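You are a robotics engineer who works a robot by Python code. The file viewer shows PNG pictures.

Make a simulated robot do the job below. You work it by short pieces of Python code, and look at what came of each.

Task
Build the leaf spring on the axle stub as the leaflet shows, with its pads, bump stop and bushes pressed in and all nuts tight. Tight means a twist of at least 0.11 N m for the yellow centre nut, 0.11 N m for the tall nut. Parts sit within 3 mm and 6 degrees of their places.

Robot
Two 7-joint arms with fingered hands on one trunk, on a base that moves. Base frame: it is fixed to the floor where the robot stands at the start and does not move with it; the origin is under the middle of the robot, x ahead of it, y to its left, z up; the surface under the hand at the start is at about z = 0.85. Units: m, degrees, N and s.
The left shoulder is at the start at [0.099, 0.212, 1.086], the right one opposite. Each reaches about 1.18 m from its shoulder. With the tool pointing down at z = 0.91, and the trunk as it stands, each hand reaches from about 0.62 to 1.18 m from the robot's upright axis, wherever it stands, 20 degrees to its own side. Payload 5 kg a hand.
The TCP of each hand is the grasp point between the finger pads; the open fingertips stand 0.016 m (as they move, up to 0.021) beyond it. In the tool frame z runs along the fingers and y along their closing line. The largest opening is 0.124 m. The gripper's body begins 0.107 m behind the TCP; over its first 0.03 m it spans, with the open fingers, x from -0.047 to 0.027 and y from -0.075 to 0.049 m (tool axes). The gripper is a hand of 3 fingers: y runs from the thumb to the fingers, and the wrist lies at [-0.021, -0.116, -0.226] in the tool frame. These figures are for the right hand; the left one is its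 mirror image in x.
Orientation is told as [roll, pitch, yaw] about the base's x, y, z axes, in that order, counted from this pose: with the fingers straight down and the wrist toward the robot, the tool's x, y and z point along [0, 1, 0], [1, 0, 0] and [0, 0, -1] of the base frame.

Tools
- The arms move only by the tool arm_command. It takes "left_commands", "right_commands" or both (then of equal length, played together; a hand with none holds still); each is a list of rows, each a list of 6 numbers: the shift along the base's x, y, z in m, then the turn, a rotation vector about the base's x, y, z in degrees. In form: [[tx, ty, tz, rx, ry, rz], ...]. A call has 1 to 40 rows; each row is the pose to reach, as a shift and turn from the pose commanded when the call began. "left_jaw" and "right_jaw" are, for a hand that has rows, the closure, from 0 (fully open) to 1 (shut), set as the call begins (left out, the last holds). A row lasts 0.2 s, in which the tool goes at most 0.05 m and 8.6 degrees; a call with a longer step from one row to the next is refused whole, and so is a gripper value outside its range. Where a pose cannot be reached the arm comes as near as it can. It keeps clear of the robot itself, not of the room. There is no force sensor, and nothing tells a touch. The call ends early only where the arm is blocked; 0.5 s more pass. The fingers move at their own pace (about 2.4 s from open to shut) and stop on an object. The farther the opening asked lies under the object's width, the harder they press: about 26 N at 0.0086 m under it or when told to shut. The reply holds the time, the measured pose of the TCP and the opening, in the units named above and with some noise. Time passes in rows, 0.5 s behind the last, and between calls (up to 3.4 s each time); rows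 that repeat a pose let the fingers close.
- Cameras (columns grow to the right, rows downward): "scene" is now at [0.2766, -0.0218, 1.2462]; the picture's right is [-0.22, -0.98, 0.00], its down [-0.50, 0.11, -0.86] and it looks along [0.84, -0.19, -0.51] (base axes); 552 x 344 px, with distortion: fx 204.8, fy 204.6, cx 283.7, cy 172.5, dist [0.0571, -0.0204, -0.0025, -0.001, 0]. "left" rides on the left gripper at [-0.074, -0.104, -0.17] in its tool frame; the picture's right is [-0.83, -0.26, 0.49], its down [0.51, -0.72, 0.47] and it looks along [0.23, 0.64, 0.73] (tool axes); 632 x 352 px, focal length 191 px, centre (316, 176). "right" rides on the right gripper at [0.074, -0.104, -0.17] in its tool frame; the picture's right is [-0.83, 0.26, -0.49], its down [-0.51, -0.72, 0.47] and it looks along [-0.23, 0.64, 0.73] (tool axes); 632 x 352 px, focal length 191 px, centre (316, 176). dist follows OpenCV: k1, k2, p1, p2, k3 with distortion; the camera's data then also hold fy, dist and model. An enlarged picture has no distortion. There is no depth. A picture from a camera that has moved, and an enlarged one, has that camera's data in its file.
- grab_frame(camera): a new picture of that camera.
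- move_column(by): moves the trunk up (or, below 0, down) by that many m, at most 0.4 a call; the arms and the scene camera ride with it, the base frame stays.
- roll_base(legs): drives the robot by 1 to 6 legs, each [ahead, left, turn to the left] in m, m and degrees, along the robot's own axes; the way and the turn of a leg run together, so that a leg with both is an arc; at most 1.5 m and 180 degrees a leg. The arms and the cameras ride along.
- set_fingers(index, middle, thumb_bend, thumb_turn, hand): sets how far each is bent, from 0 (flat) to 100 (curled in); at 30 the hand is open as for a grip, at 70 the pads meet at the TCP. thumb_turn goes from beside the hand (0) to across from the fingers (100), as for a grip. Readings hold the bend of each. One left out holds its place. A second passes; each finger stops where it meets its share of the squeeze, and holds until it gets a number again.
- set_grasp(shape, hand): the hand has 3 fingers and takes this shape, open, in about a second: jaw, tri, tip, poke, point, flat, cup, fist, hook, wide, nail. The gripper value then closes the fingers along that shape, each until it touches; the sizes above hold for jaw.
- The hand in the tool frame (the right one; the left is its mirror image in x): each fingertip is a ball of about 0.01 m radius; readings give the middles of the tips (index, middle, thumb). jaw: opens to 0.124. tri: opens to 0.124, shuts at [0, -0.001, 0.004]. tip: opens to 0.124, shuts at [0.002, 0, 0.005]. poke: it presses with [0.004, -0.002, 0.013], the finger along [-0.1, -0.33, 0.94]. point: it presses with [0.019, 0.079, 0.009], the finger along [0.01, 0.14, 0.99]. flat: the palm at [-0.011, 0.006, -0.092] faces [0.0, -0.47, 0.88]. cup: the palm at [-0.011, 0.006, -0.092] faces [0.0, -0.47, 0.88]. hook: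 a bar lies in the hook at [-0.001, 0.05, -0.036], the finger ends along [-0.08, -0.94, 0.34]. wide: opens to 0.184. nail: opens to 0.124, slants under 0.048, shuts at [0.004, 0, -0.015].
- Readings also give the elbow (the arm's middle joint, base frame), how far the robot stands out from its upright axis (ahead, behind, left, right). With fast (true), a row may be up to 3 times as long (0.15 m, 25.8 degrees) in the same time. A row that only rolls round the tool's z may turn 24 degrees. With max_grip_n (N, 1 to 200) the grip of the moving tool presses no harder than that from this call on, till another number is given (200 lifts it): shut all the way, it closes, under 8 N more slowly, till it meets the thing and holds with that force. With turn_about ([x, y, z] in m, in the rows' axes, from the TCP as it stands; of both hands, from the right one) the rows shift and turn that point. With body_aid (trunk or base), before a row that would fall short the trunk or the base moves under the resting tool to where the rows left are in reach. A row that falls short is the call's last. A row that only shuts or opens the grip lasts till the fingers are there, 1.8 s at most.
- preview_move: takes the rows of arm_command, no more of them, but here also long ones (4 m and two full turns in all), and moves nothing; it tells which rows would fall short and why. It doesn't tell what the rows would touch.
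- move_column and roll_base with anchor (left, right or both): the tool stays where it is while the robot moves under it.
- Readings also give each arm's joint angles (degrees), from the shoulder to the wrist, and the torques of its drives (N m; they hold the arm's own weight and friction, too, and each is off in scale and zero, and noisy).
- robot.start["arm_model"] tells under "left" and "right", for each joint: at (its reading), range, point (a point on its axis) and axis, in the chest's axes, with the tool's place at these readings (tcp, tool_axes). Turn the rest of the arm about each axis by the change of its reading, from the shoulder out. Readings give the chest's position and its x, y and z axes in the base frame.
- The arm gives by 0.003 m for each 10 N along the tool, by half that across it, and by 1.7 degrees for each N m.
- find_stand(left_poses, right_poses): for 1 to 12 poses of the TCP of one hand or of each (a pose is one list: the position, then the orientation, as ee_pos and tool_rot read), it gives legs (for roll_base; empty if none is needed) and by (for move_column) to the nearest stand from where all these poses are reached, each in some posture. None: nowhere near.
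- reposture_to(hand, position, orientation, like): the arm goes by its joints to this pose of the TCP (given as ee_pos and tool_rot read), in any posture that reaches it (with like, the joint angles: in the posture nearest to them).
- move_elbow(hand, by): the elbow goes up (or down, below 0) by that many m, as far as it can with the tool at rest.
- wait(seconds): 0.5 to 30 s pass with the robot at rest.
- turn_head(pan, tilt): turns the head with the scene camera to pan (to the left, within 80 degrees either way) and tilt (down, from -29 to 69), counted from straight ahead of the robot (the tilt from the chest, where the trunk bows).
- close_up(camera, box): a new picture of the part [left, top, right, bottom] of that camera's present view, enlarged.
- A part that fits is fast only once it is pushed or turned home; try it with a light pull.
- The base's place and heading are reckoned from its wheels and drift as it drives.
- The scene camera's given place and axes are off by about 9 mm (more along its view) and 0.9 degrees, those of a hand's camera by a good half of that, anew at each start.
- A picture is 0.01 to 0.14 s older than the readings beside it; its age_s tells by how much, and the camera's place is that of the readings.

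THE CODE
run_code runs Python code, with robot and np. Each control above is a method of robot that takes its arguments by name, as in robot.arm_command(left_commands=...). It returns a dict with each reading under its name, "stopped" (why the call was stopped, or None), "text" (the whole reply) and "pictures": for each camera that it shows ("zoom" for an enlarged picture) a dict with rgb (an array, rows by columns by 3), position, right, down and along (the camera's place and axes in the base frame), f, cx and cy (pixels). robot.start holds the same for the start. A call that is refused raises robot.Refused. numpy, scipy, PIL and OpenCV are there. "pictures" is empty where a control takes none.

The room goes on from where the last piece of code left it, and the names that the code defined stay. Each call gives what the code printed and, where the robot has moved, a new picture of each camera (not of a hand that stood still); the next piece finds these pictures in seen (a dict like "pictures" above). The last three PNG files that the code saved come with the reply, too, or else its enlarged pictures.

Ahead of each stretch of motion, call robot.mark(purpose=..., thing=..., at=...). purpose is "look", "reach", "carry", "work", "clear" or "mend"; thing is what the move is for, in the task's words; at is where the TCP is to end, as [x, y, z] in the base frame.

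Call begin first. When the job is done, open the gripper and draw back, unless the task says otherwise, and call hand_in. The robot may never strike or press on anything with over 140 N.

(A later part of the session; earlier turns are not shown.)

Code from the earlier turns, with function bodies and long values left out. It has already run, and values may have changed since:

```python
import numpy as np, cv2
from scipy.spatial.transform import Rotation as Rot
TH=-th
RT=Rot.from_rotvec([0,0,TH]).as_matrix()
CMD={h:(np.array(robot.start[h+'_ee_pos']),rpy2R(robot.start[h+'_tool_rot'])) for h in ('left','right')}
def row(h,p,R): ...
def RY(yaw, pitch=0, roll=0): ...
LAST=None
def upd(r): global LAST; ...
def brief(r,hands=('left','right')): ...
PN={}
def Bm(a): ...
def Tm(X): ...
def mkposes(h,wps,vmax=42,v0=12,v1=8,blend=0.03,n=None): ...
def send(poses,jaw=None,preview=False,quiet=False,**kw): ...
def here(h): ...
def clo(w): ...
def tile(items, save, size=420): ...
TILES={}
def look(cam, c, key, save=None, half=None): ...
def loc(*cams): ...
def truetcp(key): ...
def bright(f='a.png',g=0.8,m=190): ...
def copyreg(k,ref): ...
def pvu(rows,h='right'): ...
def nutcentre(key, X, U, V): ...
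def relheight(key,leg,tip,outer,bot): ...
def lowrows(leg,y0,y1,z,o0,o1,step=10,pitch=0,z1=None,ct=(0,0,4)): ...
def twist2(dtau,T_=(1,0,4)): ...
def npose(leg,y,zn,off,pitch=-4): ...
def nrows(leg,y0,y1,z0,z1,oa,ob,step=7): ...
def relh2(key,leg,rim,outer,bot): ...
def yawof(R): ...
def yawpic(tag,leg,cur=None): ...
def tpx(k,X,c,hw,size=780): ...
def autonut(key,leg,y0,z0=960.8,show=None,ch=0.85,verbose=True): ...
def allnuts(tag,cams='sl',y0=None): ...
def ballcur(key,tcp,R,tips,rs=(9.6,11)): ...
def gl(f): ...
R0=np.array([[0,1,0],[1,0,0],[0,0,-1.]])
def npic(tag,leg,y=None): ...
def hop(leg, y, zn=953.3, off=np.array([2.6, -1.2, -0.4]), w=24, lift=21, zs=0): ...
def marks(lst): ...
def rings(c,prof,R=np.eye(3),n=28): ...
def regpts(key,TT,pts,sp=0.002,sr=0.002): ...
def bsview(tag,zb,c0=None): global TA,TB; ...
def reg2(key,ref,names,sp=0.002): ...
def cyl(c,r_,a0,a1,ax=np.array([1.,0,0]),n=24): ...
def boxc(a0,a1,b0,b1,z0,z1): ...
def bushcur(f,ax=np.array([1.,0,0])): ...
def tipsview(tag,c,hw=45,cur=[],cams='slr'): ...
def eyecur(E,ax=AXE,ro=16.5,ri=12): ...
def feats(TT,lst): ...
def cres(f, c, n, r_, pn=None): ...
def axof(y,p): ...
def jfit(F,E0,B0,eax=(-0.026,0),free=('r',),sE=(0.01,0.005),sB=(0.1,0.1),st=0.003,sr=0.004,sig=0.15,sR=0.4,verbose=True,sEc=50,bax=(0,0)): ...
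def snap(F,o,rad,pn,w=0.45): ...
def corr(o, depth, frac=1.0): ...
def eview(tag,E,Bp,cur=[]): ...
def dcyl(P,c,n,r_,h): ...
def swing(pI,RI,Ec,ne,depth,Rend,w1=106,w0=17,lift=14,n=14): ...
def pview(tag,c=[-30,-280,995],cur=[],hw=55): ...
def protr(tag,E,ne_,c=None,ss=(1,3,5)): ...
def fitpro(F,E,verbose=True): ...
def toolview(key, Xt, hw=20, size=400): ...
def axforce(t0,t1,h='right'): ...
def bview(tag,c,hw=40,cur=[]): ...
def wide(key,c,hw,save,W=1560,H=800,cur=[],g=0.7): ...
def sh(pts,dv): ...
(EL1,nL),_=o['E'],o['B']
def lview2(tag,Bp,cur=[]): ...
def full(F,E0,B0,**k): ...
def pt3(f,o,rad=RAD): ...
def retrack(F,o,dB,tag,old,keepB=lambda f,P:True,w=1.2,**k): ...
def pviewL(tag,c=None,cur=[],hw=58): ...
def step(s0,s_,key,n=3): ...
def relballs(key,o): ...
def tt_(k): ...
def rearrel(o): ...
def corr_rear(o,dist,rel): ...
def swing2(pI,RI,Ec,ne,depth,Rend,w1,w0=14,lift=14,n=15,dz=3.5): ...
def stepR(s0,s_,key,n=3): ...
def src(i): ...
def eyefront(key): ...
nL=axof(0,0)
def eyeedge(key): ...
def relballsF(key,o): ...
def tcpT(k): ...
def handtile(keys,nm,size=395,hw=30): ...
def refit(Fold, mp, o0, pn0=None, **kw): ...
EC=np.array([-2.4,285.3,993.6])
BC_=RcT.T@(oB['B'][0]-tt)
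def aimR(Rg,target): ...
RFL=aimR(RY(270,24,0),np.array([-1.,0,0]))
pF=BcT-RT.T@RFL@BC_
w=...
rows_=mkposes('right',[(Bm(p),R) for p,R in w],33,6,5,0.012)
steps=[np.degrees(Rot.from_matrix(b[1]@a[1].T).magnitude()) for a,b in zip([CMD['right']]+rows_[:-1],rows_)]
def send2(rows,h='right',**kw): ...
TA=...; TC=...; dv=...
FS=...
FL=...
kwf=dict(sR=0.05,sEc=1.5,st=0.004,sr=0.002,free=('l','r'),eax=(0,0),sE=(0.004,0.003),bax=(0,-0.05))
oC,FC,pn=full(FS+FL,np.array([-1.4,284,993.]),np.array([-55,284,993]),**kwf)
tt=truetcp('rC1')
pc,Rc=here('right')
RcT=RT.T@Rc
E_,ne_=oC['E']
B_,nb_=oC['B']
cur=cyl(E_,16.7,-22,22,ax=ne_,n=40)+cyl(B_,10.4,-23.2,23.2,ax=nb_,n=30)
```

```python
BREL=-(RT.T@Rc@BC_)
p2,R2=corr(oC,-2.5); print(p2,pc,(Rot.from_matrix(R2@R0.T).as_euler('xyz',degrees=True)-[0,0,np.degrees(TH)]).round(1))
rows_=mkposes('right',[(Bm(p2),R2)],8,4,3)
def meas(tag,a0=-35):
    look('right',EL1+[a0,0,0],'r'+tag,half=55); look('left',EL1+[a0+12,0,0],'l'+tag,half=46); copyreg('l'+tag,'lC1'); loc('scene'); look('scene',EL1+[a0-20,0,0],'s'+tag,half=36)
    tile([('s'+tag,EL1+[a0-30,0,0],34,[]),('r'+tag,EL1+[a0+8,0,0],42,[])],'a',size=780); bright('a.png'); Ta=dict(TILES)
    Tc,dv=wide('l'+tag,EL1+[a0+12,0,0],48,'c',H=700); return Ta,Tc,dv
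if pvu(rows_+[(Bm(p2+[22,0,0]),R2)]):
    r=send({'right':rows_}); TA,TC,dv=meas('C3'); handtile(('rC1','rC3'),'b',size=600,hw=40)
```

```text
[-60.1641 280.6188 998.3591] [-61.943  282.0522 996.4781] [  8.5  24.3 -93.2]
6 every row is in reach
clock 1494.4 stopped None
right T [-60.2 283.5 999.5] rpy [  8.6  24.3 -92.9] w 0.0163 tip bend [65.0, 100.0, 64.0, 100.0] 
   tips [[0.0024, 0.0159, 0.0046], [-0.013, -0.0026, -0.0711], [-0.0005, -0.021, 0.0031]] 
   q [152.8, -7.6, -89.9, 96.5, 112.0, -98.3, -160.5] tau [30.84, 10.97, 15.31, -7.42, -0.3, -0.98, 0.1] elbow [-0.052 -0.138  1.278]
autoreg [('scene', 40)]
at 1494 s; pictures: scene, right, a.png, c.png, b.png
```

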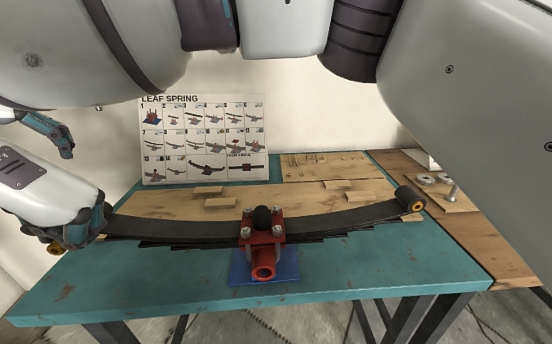

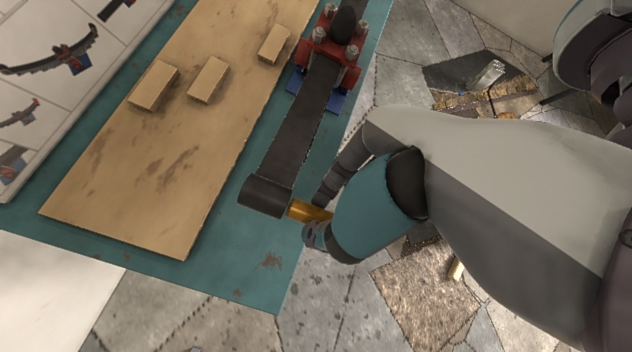

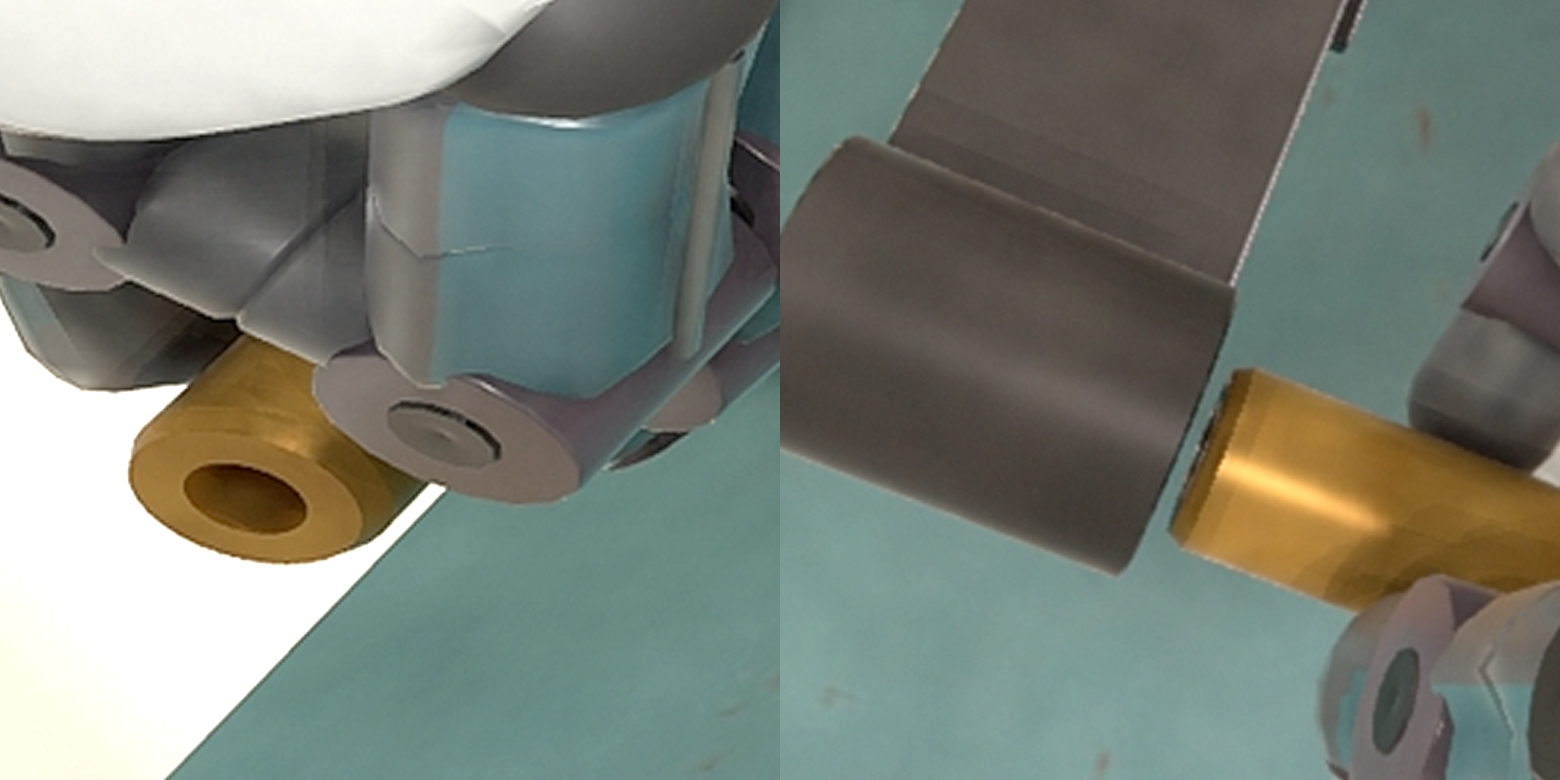

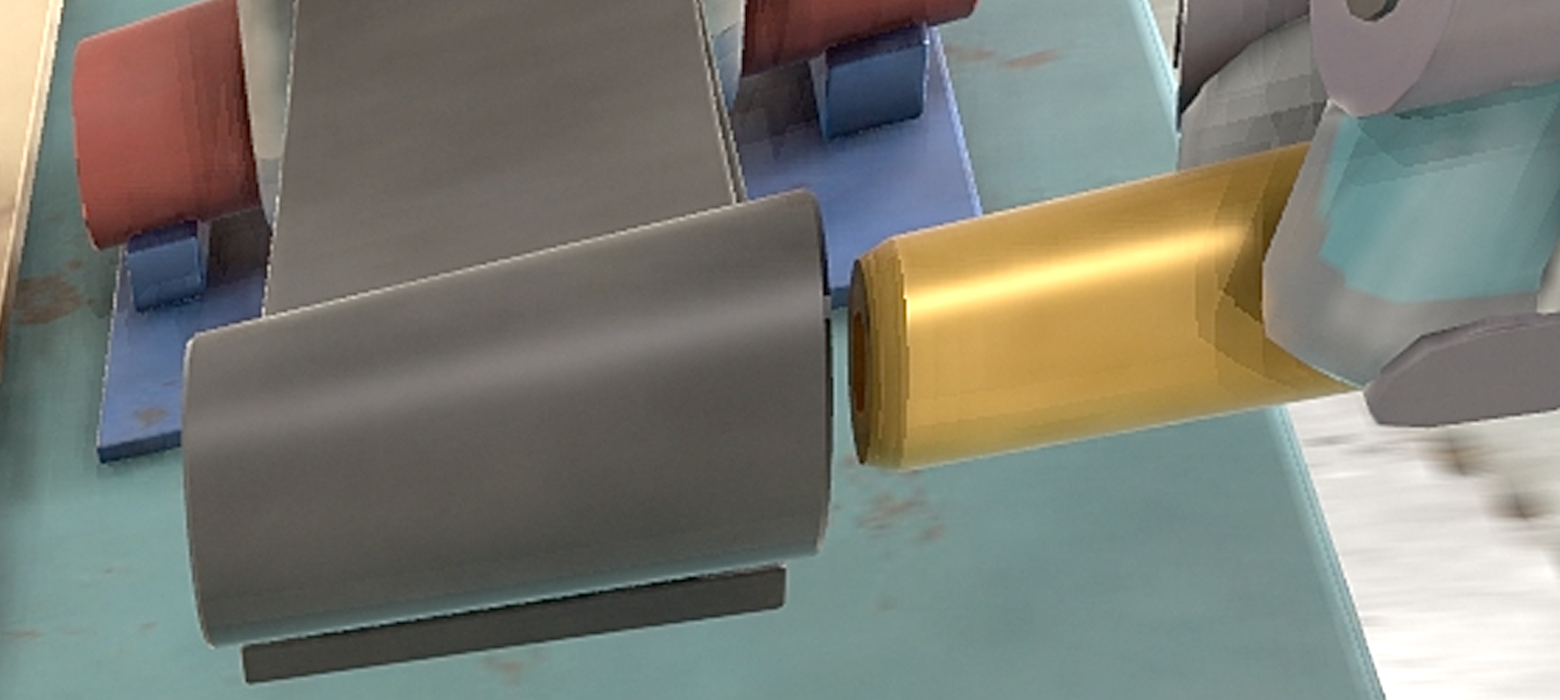

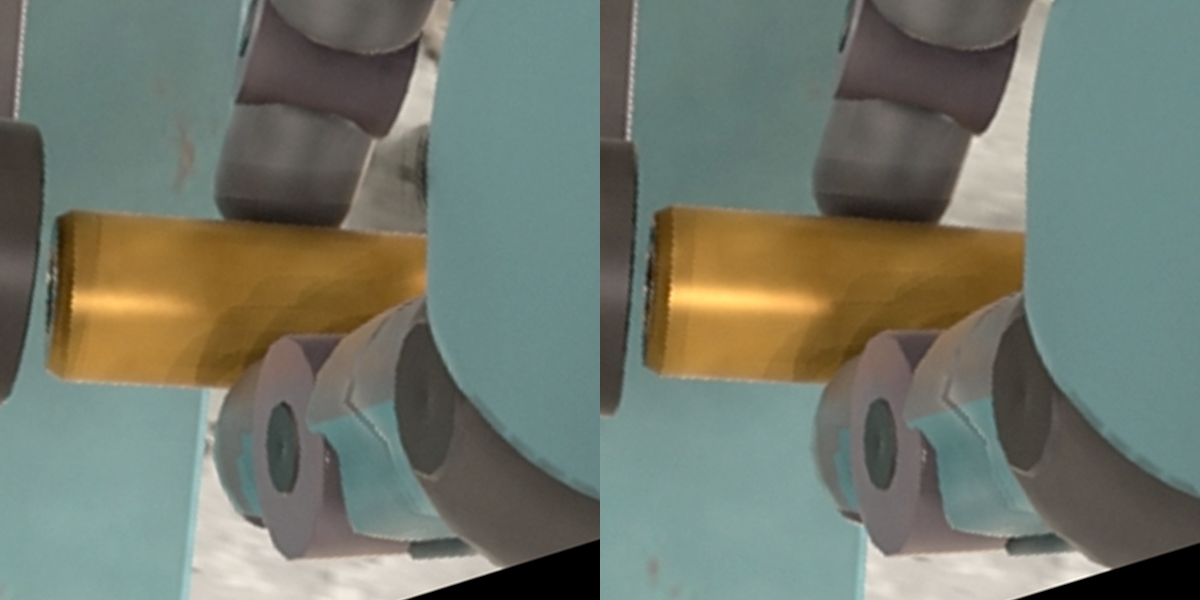

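```python
FS=feats(TA,[('B','c',-25,'rf',[(131,470),(160,437),(220,428),(300,446),(352,487),(360,528),(320,557),(260,561),(180,537)]),('B','s',0,'rb',[(175,396),(225,346),(385,522),(415,492)]),
 ('E','c',-21.5,'Ro',[(1232,305),(1215,360),(1175,460),(1140,540)]),('E','s',0,'Ro',[(800,456),(950,512),(1100,568)]),('E','c',21.5,'Ro',[(830,163),(795,210)]),
 ('B','s',0,'rb',[(1300,386),(1380,416),(1545,480),(1220,560),(1280,583),(1340,604)]),('B','c',25,'rf',[(1225,392),(1200,440),(1176,505)])])
FL=feats(TC,[('E','s',0,'Ro',sh([(230,326),(420,281),(600,238),(770,197),(250,641),(420,614),(600,586),(790,557)],dv)),('E','c',21.7,'Ro',sh([(183,450),(184,380),(193,580)],dv)),('E','c',-21.7,'Ro',sh([(832,380),(830,480)],dv)),
 ('B','s',0,'rb',sh([(930,230),(1100,191),(1280,149),(950,461),(1120,432),(1300,402)],dv)),('B','c',25,'rf',sh([(849,300),(849,360),(853,430)],dv))])
oC2,FC2,pn=full(FS+FL,oC['E'][0],oC['E'][0]+[-49.5,0,0],**{**kwf,'bax':(0,0)})
for q in pn: PN[q]=pn[q]
```

```text
eye [ -0.93 283.37 993.68] [ 1.    -0.001 -0.   ] bush [-50.28 284.73 995.2 ] [ 1.     0.    -0.017] {'Ro': np.float64(16.51), 'Ri': np.float64(10.7), 'rb': np.float64(10.33), 'rf': np.float64(9.28), 'rh': np.float64(4.8)}
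tip depth, off b, off z, yaw, pitch [-2.36  1.35  1.08  0.07 -0.97] +- [0.12 0.18 0.19 0.47 0.46] rms 0.123 max 0.31
cam [ 0.6 -5.8 -3.8] [0.07 0.16 0.1 ]
cam [  3.4  -1.5 -18.1] [0.01 0.02 0.06]
at 1494 s; pictures: none, as the robot has not moved
```

```python
pc,Rc=here('right'); R3=Rot.from_rotvec(RT@np.array([0,-np.radians(0.6),0])).as_matrix()@Rc
pI0=pc+[0,-1.15,-1.1]
robot.mark(purpose='work',thing='press the second orange bush into the left eye, reversed',at=list(Bm(pI0+20*nL)))
r=send({'right':[(Bm(pI0+nL*x),R3) for x in (0.3,1.2)]},quiet=True); tau0=np.array(r['right_joint torques']); ks=[]; s0=1.2
for i,s_ in enumerate((5.5,10,15,19.5)):
    r=send({'right':[(Bm(pI0+nL*x),R3) for x in np.linspace(s0,s_,4)[1:]]},quiet=True); s0=s_; F_=axforce(tau0,r['right_joint torques'])
    k='lD%d'%i; look('left',EL1+[-24,0,0],k,half=36); copyreg(k,'lC3'); ks.append(k); print(s_,round(F_,1),r['right_joint torques'],Tm(r['right_ee_pos']).round(1),r['right_gripper_width'])
    if F_>2.5: break
tile([(k,EL1+[-34,0,0],24,[]) for k in ks],'a',size=390); bright('a.png',0.7)
look('right',EL1+[-30,0,0],'rD3',half=55); handtile(('rC3','rD3'),'b',size=600,hw=40)
```

```text
5.5 1.1 [32.26, 10.9, 15.34, -7.29, -0.44, -0.89, 0.14] [-55.6 282.5 998.4] 0.0166
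10 0.3 [32.39, 10.26, 15.62, -6.57, -0.25, -1.05, 0.09] [-49.9 280.2 999.3] 0.0167
15 0.6 [31.7, 10.45, 14.82, -7.01, -0.37, -0.99, -0.08] [-45.3 280.7 999. ] 0.0156
19.5 0.5 [32.63, 10.07, 15.19, -7.02, -0.36, -0.91, 0.0] [-40.5 281.3 999.7] 0.0156
at 1499 s; pictures: scene, right, a.png, b.png
```

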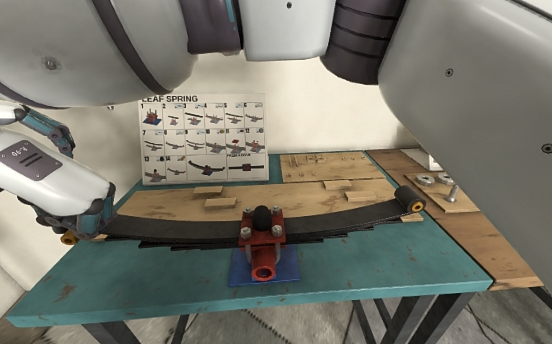

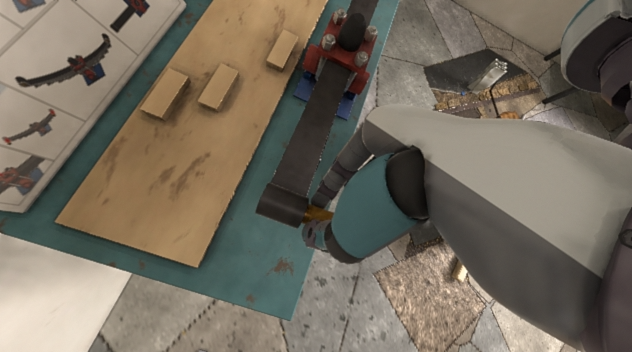

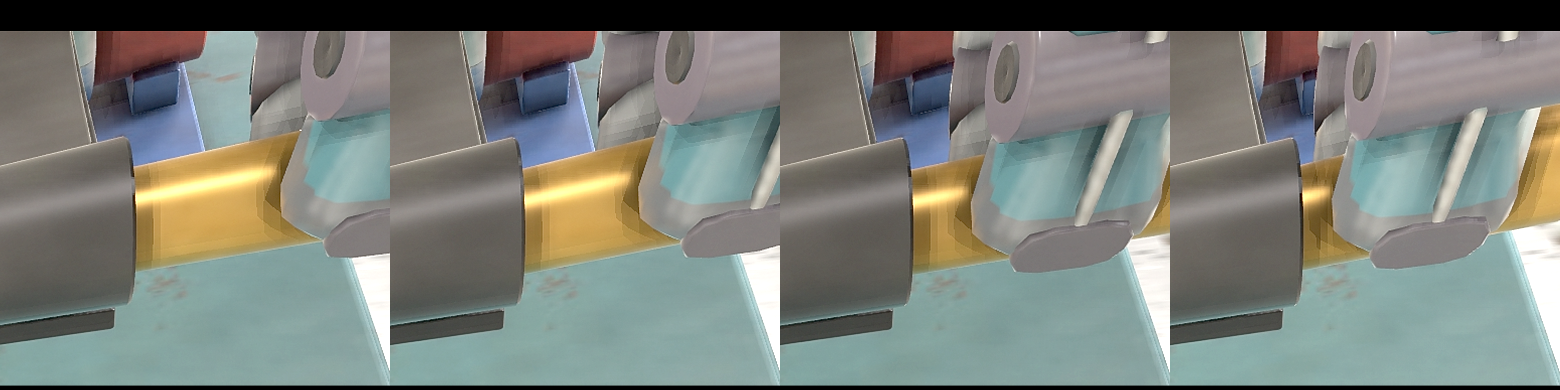

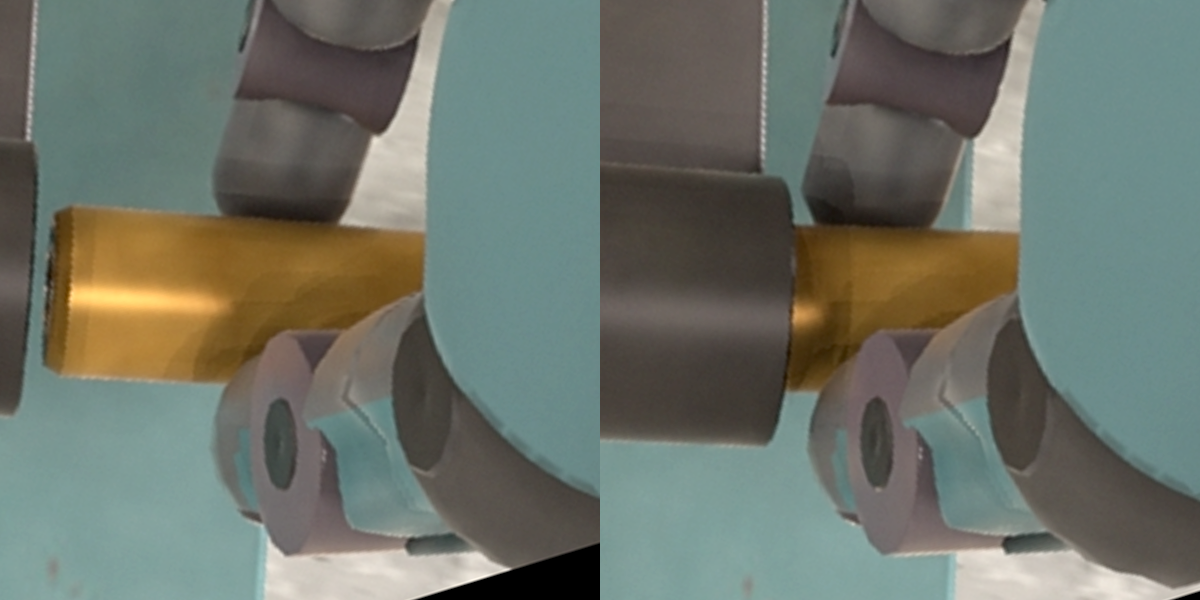

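```python
pA=pI0+nL*20.7; RQ=RY(179.5); pQ=np.array([-18.5,284.6,995.6]); BcQ=EC+nL*(-22+18.5-25)+[0,0,-1]
first=[(Bm(pA),R3),(Bm(pA),R3)]
def plan(wps,vmax=22):
    CM=CMD['right']; CMD['right']=first[-1]; rows=mkposes('right',[(Bm(p),R) for p,R in wps],vmax,4,5,0.012); CMD['right']=CM; return first+rows
rows_=plan([(pA+[-2,0,8],R3),(pA+[4,1,22],RY(250,19,6)),(pQ+[-4,0,20],RY(195,4,1)),(pQ+[0,0,9],RQ),(pQ,RQ)])
mn=[]
for i,(p,R) in enumerate(rows_):
    wd=min(94,17+10.4*(i+0.2)); m_=99
    for t_,r_ in (([1,wd/2+9.7,5.0],9.6),([0,-wd/2-11.7,3.2],11)):
        P=Tm(p)+(R@np.array(t_))@RT; m_=min(m_,dcyl(P,EC+[0,-0.7,-2],nL,16.7,22)-r_,dcyl(P,BcQ+[0,-0.7,-2],nL,10.4,25)-r_)
        # top of the leaf, right of the eye
        if abs(P[0]+2.4)<22+r_ and P[1]<280: m_=min(m_,P[2]-r_-(978-(285-P[1])*0.25))
    mn.append(float(round(m_,1)))
print(len(rows_),mn); pvu(rows_+[(Bm(pQ+[28,0,0]),RQ)])
```

```text
28 [-1.5, 3.6, 9.4, 15.1, 19.8, 24.3, 28.8, 32.9, 32.7, 31.3, 29.8, 28.2, 26.7, 25.1, 23.5, 20.8, 17.9, 15.2, 12.8, 10.9, 9.4, 8.4, 7.4, 7.1, 8.1, 9.2, 9.6, 9.6]
29 every row is in reach
at 1499 s; pictures: scene
```

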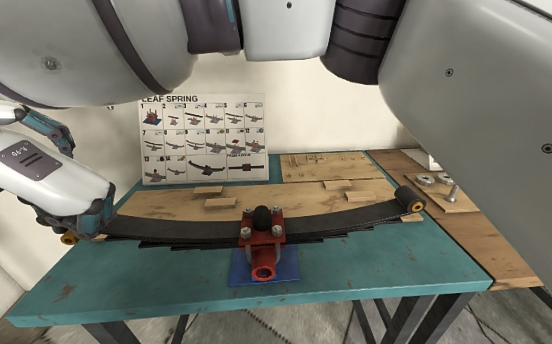

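```python
pA=here('right')[0]; first=[(Bm(pA),R3),(Bm(pA+[-0.5,0,0]),R3)]
rows_=plan([(pA+[-3,0,8],R3),(pA+[-2,1,24],RY(250,19,6)),(pQ+[-5,0,21],RY(195,4,1)),(pQ+[-1,0,9],RQ),(pQ+[-1,0,0],RQ)],vmax=26)
robot.mark(purpose='reach',thing='end face of the second orange bush',at=list(Bm(pQ)))
r=send({'right':rows_},jaw={'right':clo(94)},max_grip_n=30)
look('left',EL1+[-14,0,0],'lE0',half=58); copyreg('lE0','lC3'); look('right',EL1+[-30,0,0],'rE0',half=55)
wide('lE0',EL1+[-22,0,0],66,'c',H=600); tile([('rE0',EL1+[-42,0,0],36,[])],'a',size=600); bright('a.png')
```

```text
clock 1506.2 stopped None
right T [-20.5 286.9 996.2] rpy [  0.3   0.  179.3] w 0.0951 tip bend [39.0, 93.0, 39.0, 99.0] 
   tips [[0.0, 0.0572, 0.0051], [-0.0126, -0.0043, -0.0562], [0.0, -0.0577, 0.0044]] 
   q [142.6, -10.1, -91.4, 68.9, 142.6, -98.1, -97.6] tau [38.42, 6.81, 14.9, -5.39, 1.04, -0.55, 0.13] elbow [-0.029 -0.115  1.197]
at 1506 s; pictures: scene, right, c.png, a.png
```

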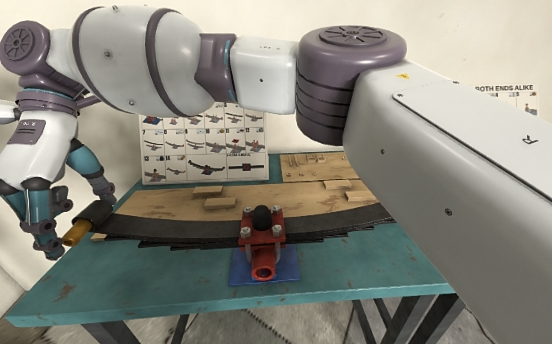

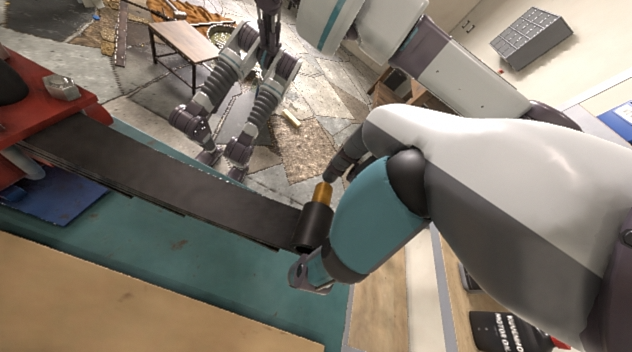

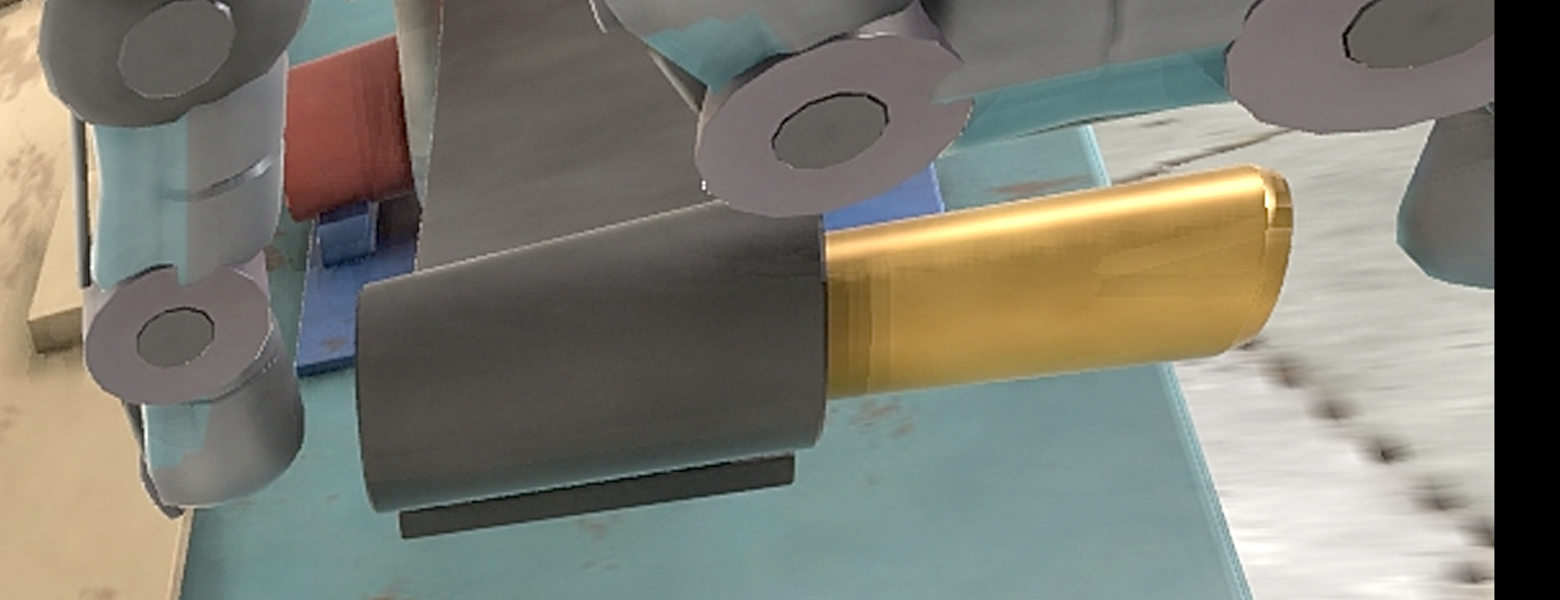

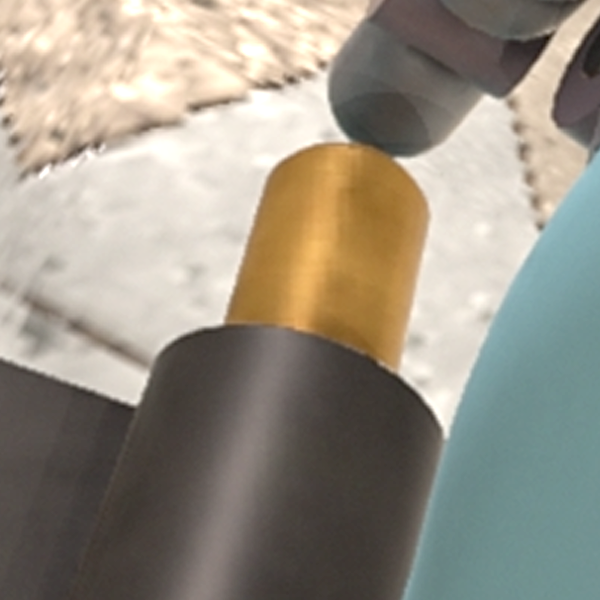

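```python
pQ0=here('right')[0]
robot.mark(purpose='work',thing='press the second orange bush home in the left eye',at=list(Bm([8,283.8,997])))
def Q(a): return (Bm([a,284.6-0.8*min(1,(a+19.5)/7),995.6+1.6*np.clip((a+16)/14,0,1)]),RQ)
r=send({'right':[Q(a) for a in (-18.5,-16.5,-14,-12,-10)]},jaw={'right':clo(70)},quiet=True); tau0=np.array(r['right_joint torques']); print(tau0,r['right_gripper_width'])
look('left',EL1+[-8,0,0],'lE1',half=50); copyreg('lE1','lC3'); ks=['lE1']; s0=-10
for i,s_ in enumerate((-4,1,4)):
    r=send({'right':[Q(a) for a in np.linspace(s0,s_,4)[1:]]},quiet=True); s0=s_; F_=axforce(tau0,r['right_joint torques'])
    k='lE%d'%(i+2); look('left',EL1+[-8,0,0],k,half=50); copyreg(k,'lC3'); ks.append(k); print(s_,round(F_,1),r['right_joint torques'],Tm(r['right_ee_pos']).round(1),r['right_gripper_width'])
    if F_>2.5: break
tile([(k,EL1+[-32,0,0],24,[]) for k in ks],'a',size=390); bright('a.png',0.7)
wide(ks[-1],EL1+[-3,0,0],50,'c',H=600)
```

```text
[37.9   5.17 13.46 -3.    1.17 -0.5   0.08] 0.069
-4 1.6 [38.66, 6.28, 13.87, -4.94, 0.94, -0.58, 0.05] [ -4.9 286.5 996.9] 0.0691
1 1.4 [39.15, 6.39, 14.78, -4.51, 0.94, -0.61, 0.14] [  1.2 286.7 998.6] 0.0696
4 1.7 [38.85, 5.41, 14.41, -5.72, 0.95, -0.67, -0.03] [  2.1 287.  998.3] 0.0693
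at 1511 s; pictures: scene, right, a.png, c.png
```

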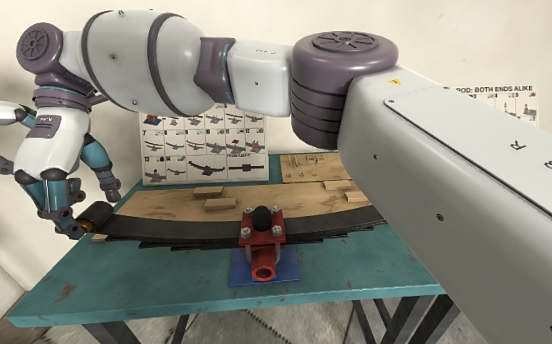

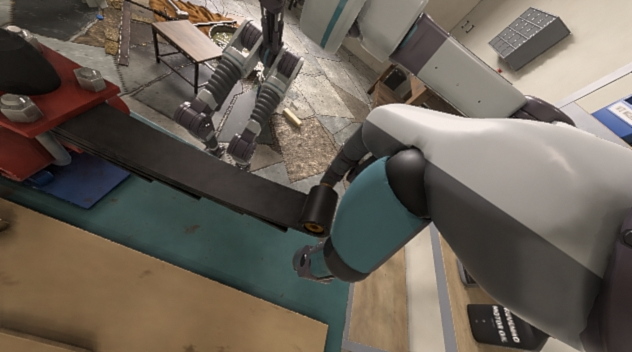

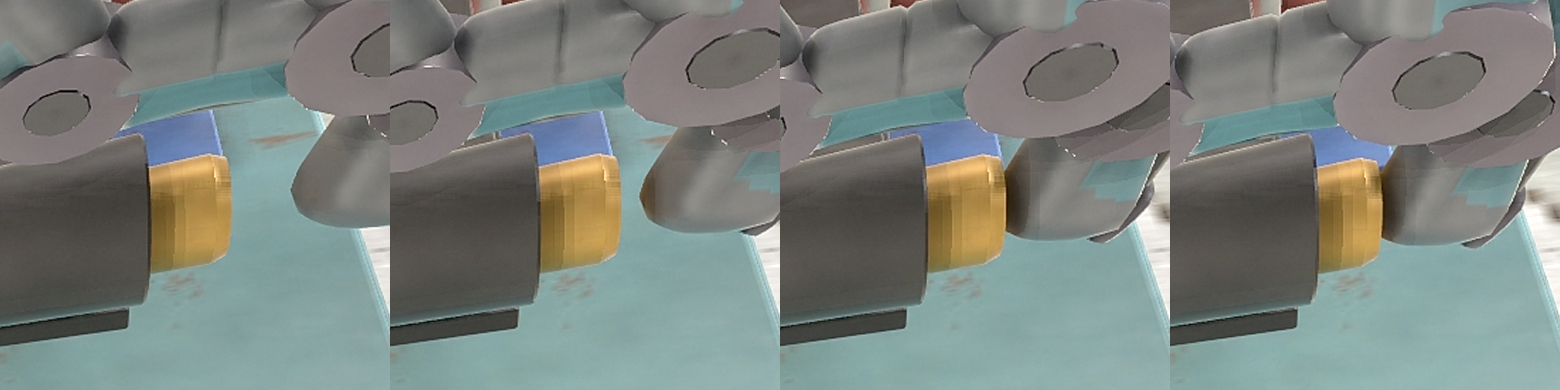

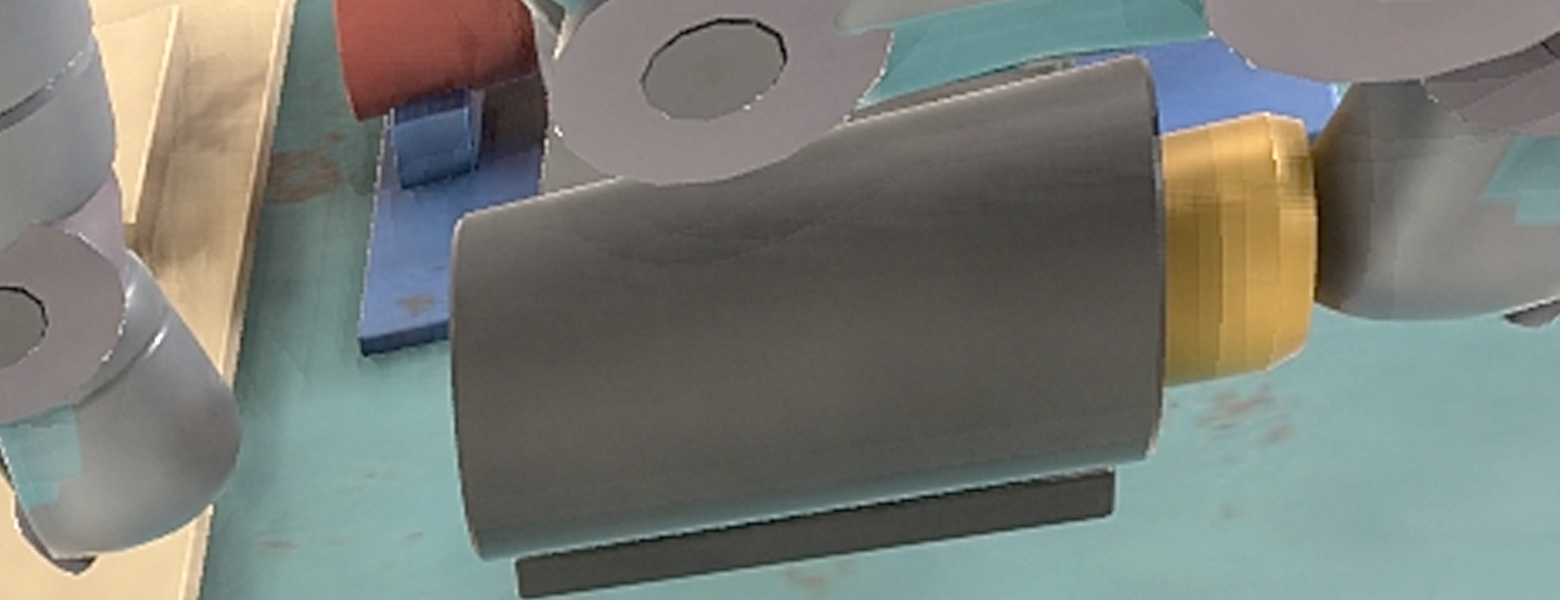

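```python
ks=[]; tau0=np.array(LAST['right_joint torques'])
for i,s_ in enumerate((7.5,9.7,11.5)):
    r=send({'right':[Q(a) for a in np.linspace(s0,s_,3)[1:]]},quiet=True); s0=s_; F_=axforce(tau0,r['right_joint torques'])
    k='lE%d'%(i+5); look('left',EL1+[-4,0,0],k,half=48); copyreg(k,'lC3'); ks.append(k); print(s_,round(F_,1),r['right_joint torques'],Tm(r['right_ee_pos']).round(1),r['right_gripper_width'])
    if F_>2.5: break
for k,nm in zip(ks,'abc'): wide(k,EL1+[-3,0,0],50,nm,H=600)
```

```text
7.5 -0.5 [38.13, 6.51, 13.91, -4.71, 1.05, -0.69, -0.01] [  6.2 286.2 998.6] 0.0693
9.7 -1.0 [38.2, 5.55, 14.32, -4.12, 1.06, -0.71, 0.05] [  8.2 285.  997.9] 0.0693
11.5 -0.3 [38.54, 5.6, 13.77, -5.06, 0.96, -0.59, 0.15] [ 10.8 285.2 997.6] 0.0693
at 1512 s; pictures: scene, right, a.png, b.png, c.png
```

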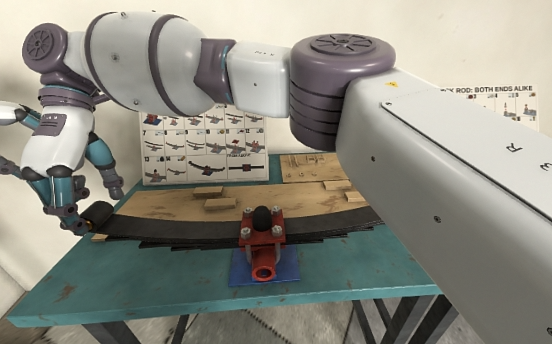

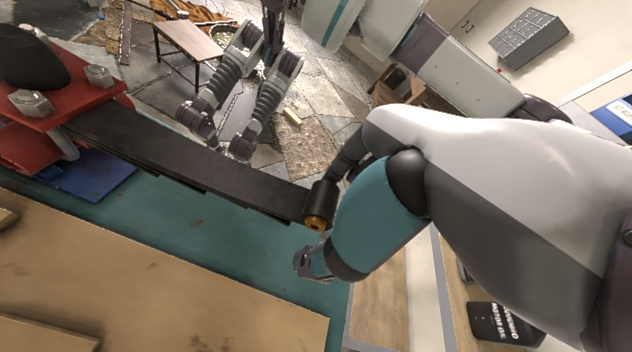

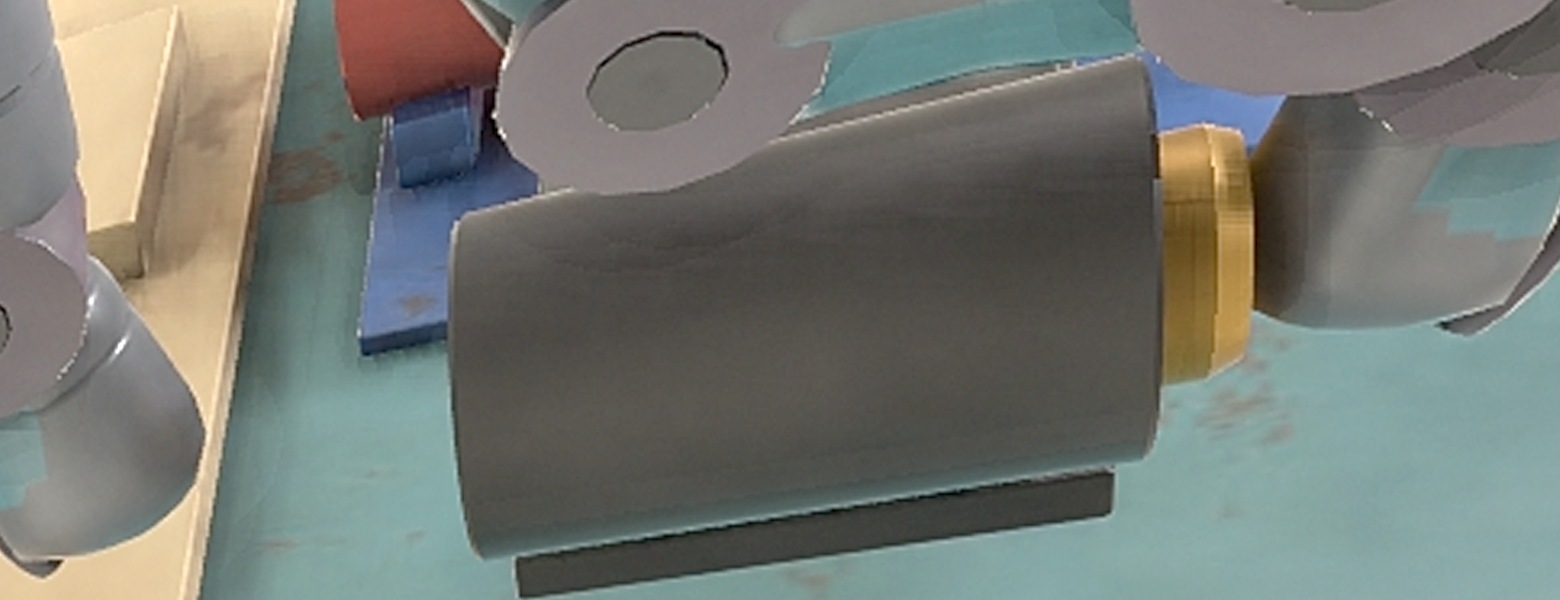

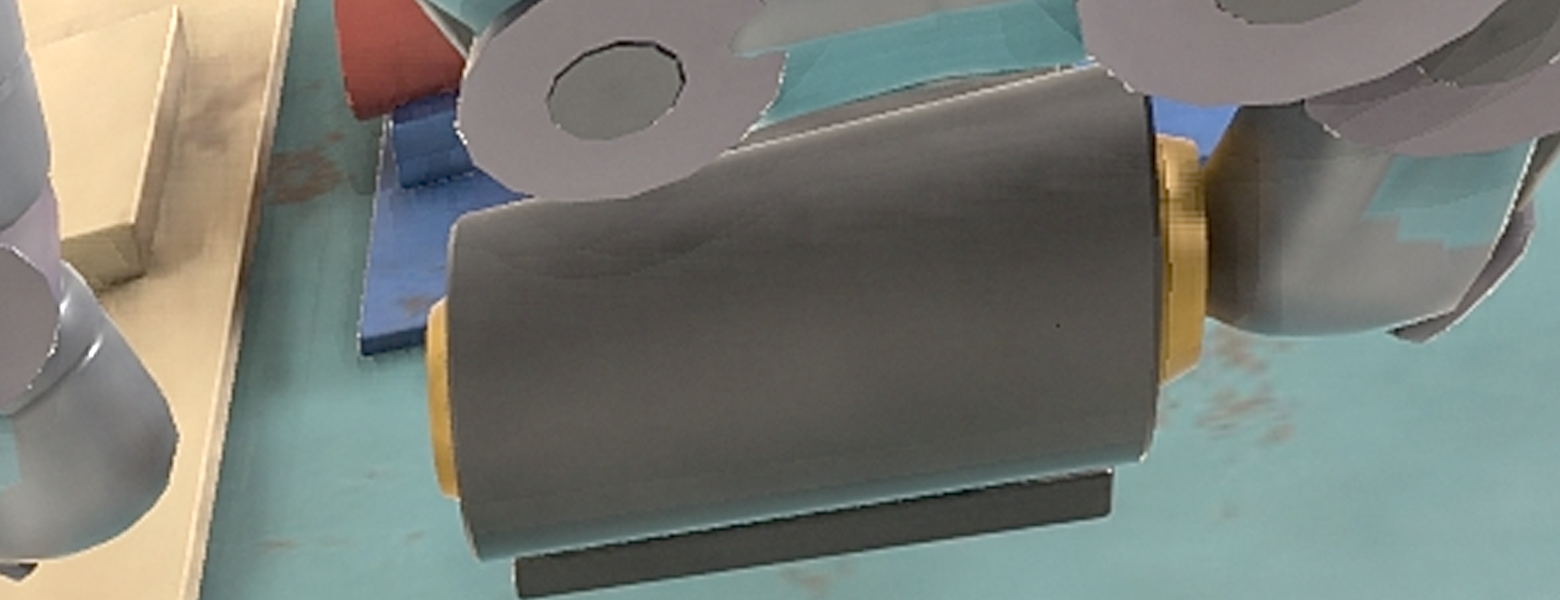

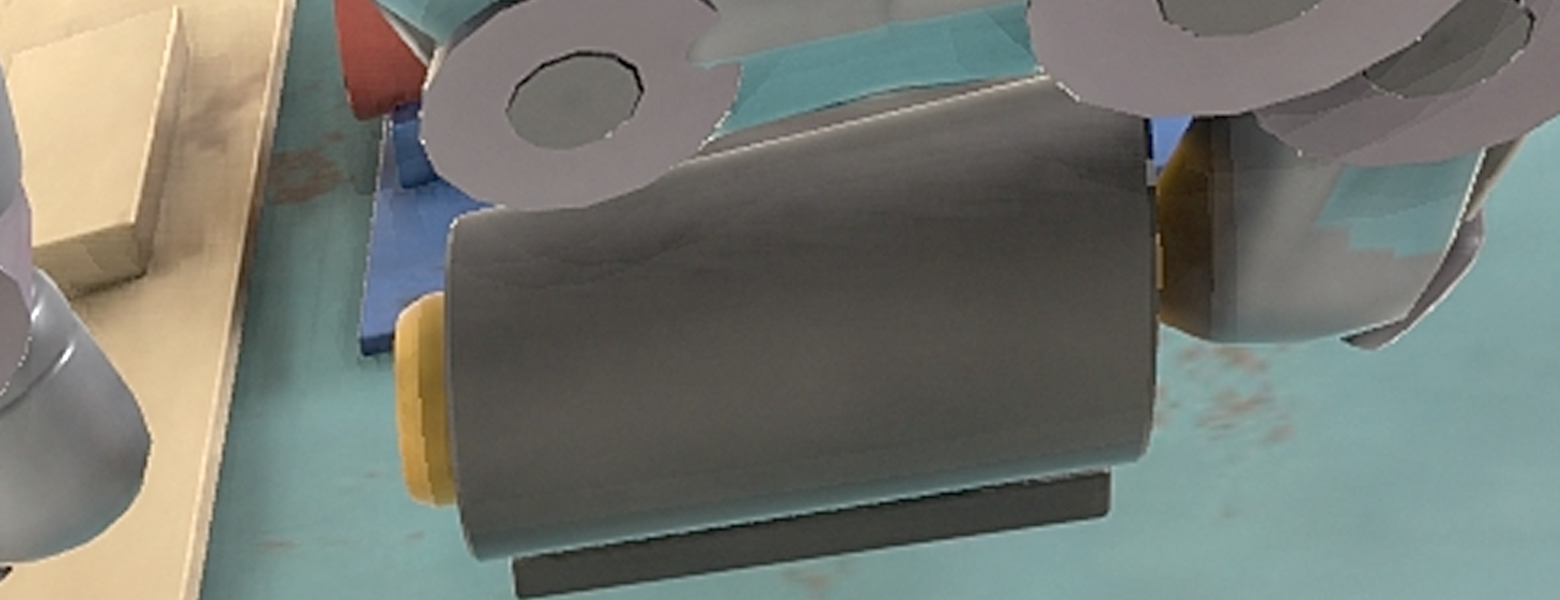

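```python
pc,Rc=here('right'); TI2=np.array(LAST['right_fingertips'][0])*1000; TT2=np.array(LAST['right_fingertips'][2])*1000; b0=pc+(Rc@TI2)@RT; print(b0,TI2)
push=[]
for a_,pt,u in ((-33.4,3,0.1),(-33.6,9,0.4),(-33.4,15,0.8),(-32,18,1),(-30,18,1),(-27.8,18,1),(-26,18,1)):
    R=RY(179.5,pt); ball=np.array([a_,b0[1]+(284.5-b0[1])*u,b0[2]+(991.4-b0[2])*u]); p=ball-(R@TI2)@RT; push.append((Bm(p),R)); P=p+(R@TT2)@RT
    print(a_,pt,round(dcyl(P,EC,nL,16.7,22)-11,1),round(dcyl(P,np.array([a_+9.6+25,285.3,993.3]),nL,10.4,25)-11,1))
robot.mark(purpose='mend',thing='push the second orange bush through, to press it in from the rear',at=list(push[-1][0]))
r=send({'right':push[:5]},quiet=True); tau0=np.array(r['right_joint torques'])
r=send({'right':push[5:]},quiet=True); print(round(axforce(tau0,r['right_joint torques']),1))
look('left',EL1+[-4,0,0],'lF2',half=46); copyreg('lF2','lS8'); print(eyeedge('lF2'))
wide('lF2',EL1+[-3,0,0],52,'c',H=600)
```

```text
[-33.3009 283.891  992.4   ] [ 0.3 44.8  4.8]
-33.4 3 26.4 19.8
-33.6 9 25.2 19.0
-33.4 15 23.8 19.2
-32 18 24.7 20.0
-30 18 26.6 20.0
-27.8 18 28.8 20.0
-26 18 30.5 20.0
-0.3
[-23.12  22.72]
at 1514 s; pictures: scene, right, c.png
```

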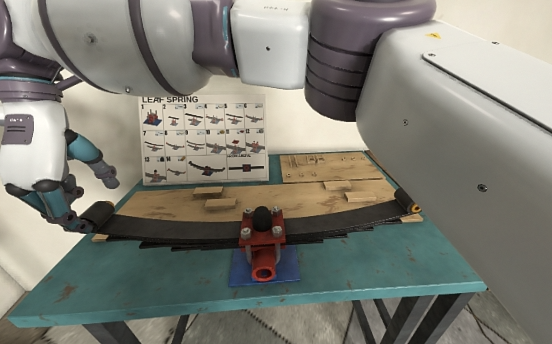

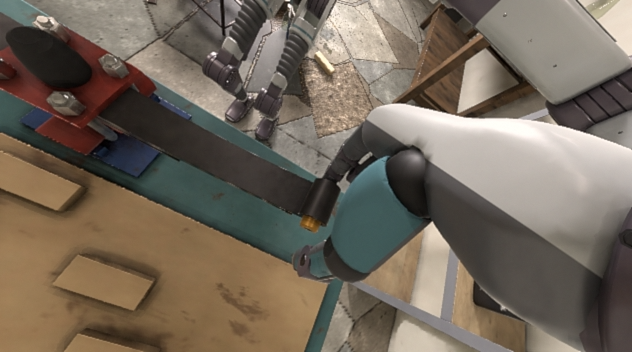

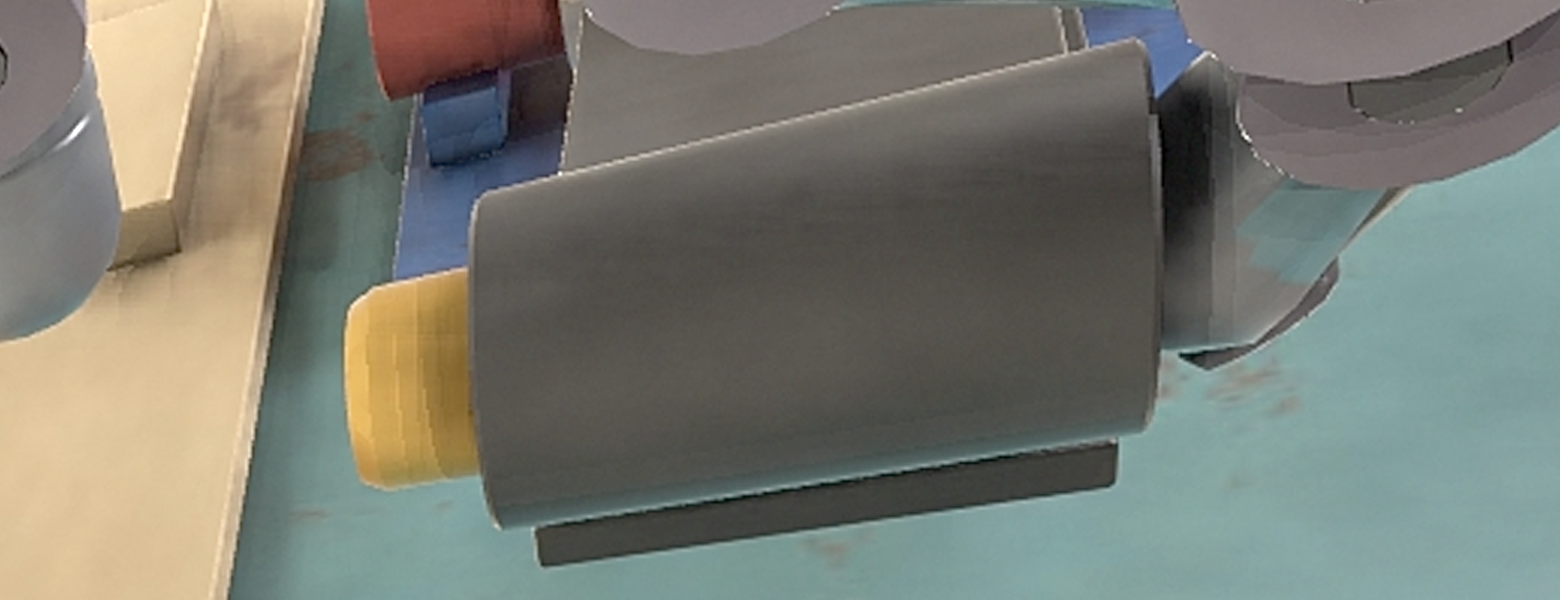

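```python
pc,Rc=here('right')
r=send({'right':[(Bm(pc+np.array(d)),Rc) for d in ([0.5,0,-0.6],[1.5,0,-0.8],[2.3,0,-0.8])]},quiet=True); print(round(axforce(tau0,r['right_joint torques']),1))
look('left',EL1+[-4,0,0],'lF3',half=46); copyreg('lF3','lS8'); print(eyeedge('lF3'))
wide('lF3',EL1+[-3,0,0],52,'c',H=600)
```

```text
1.0
[-22.26  21.64]
at 1516 s; pictures: scene, right, c.png
```

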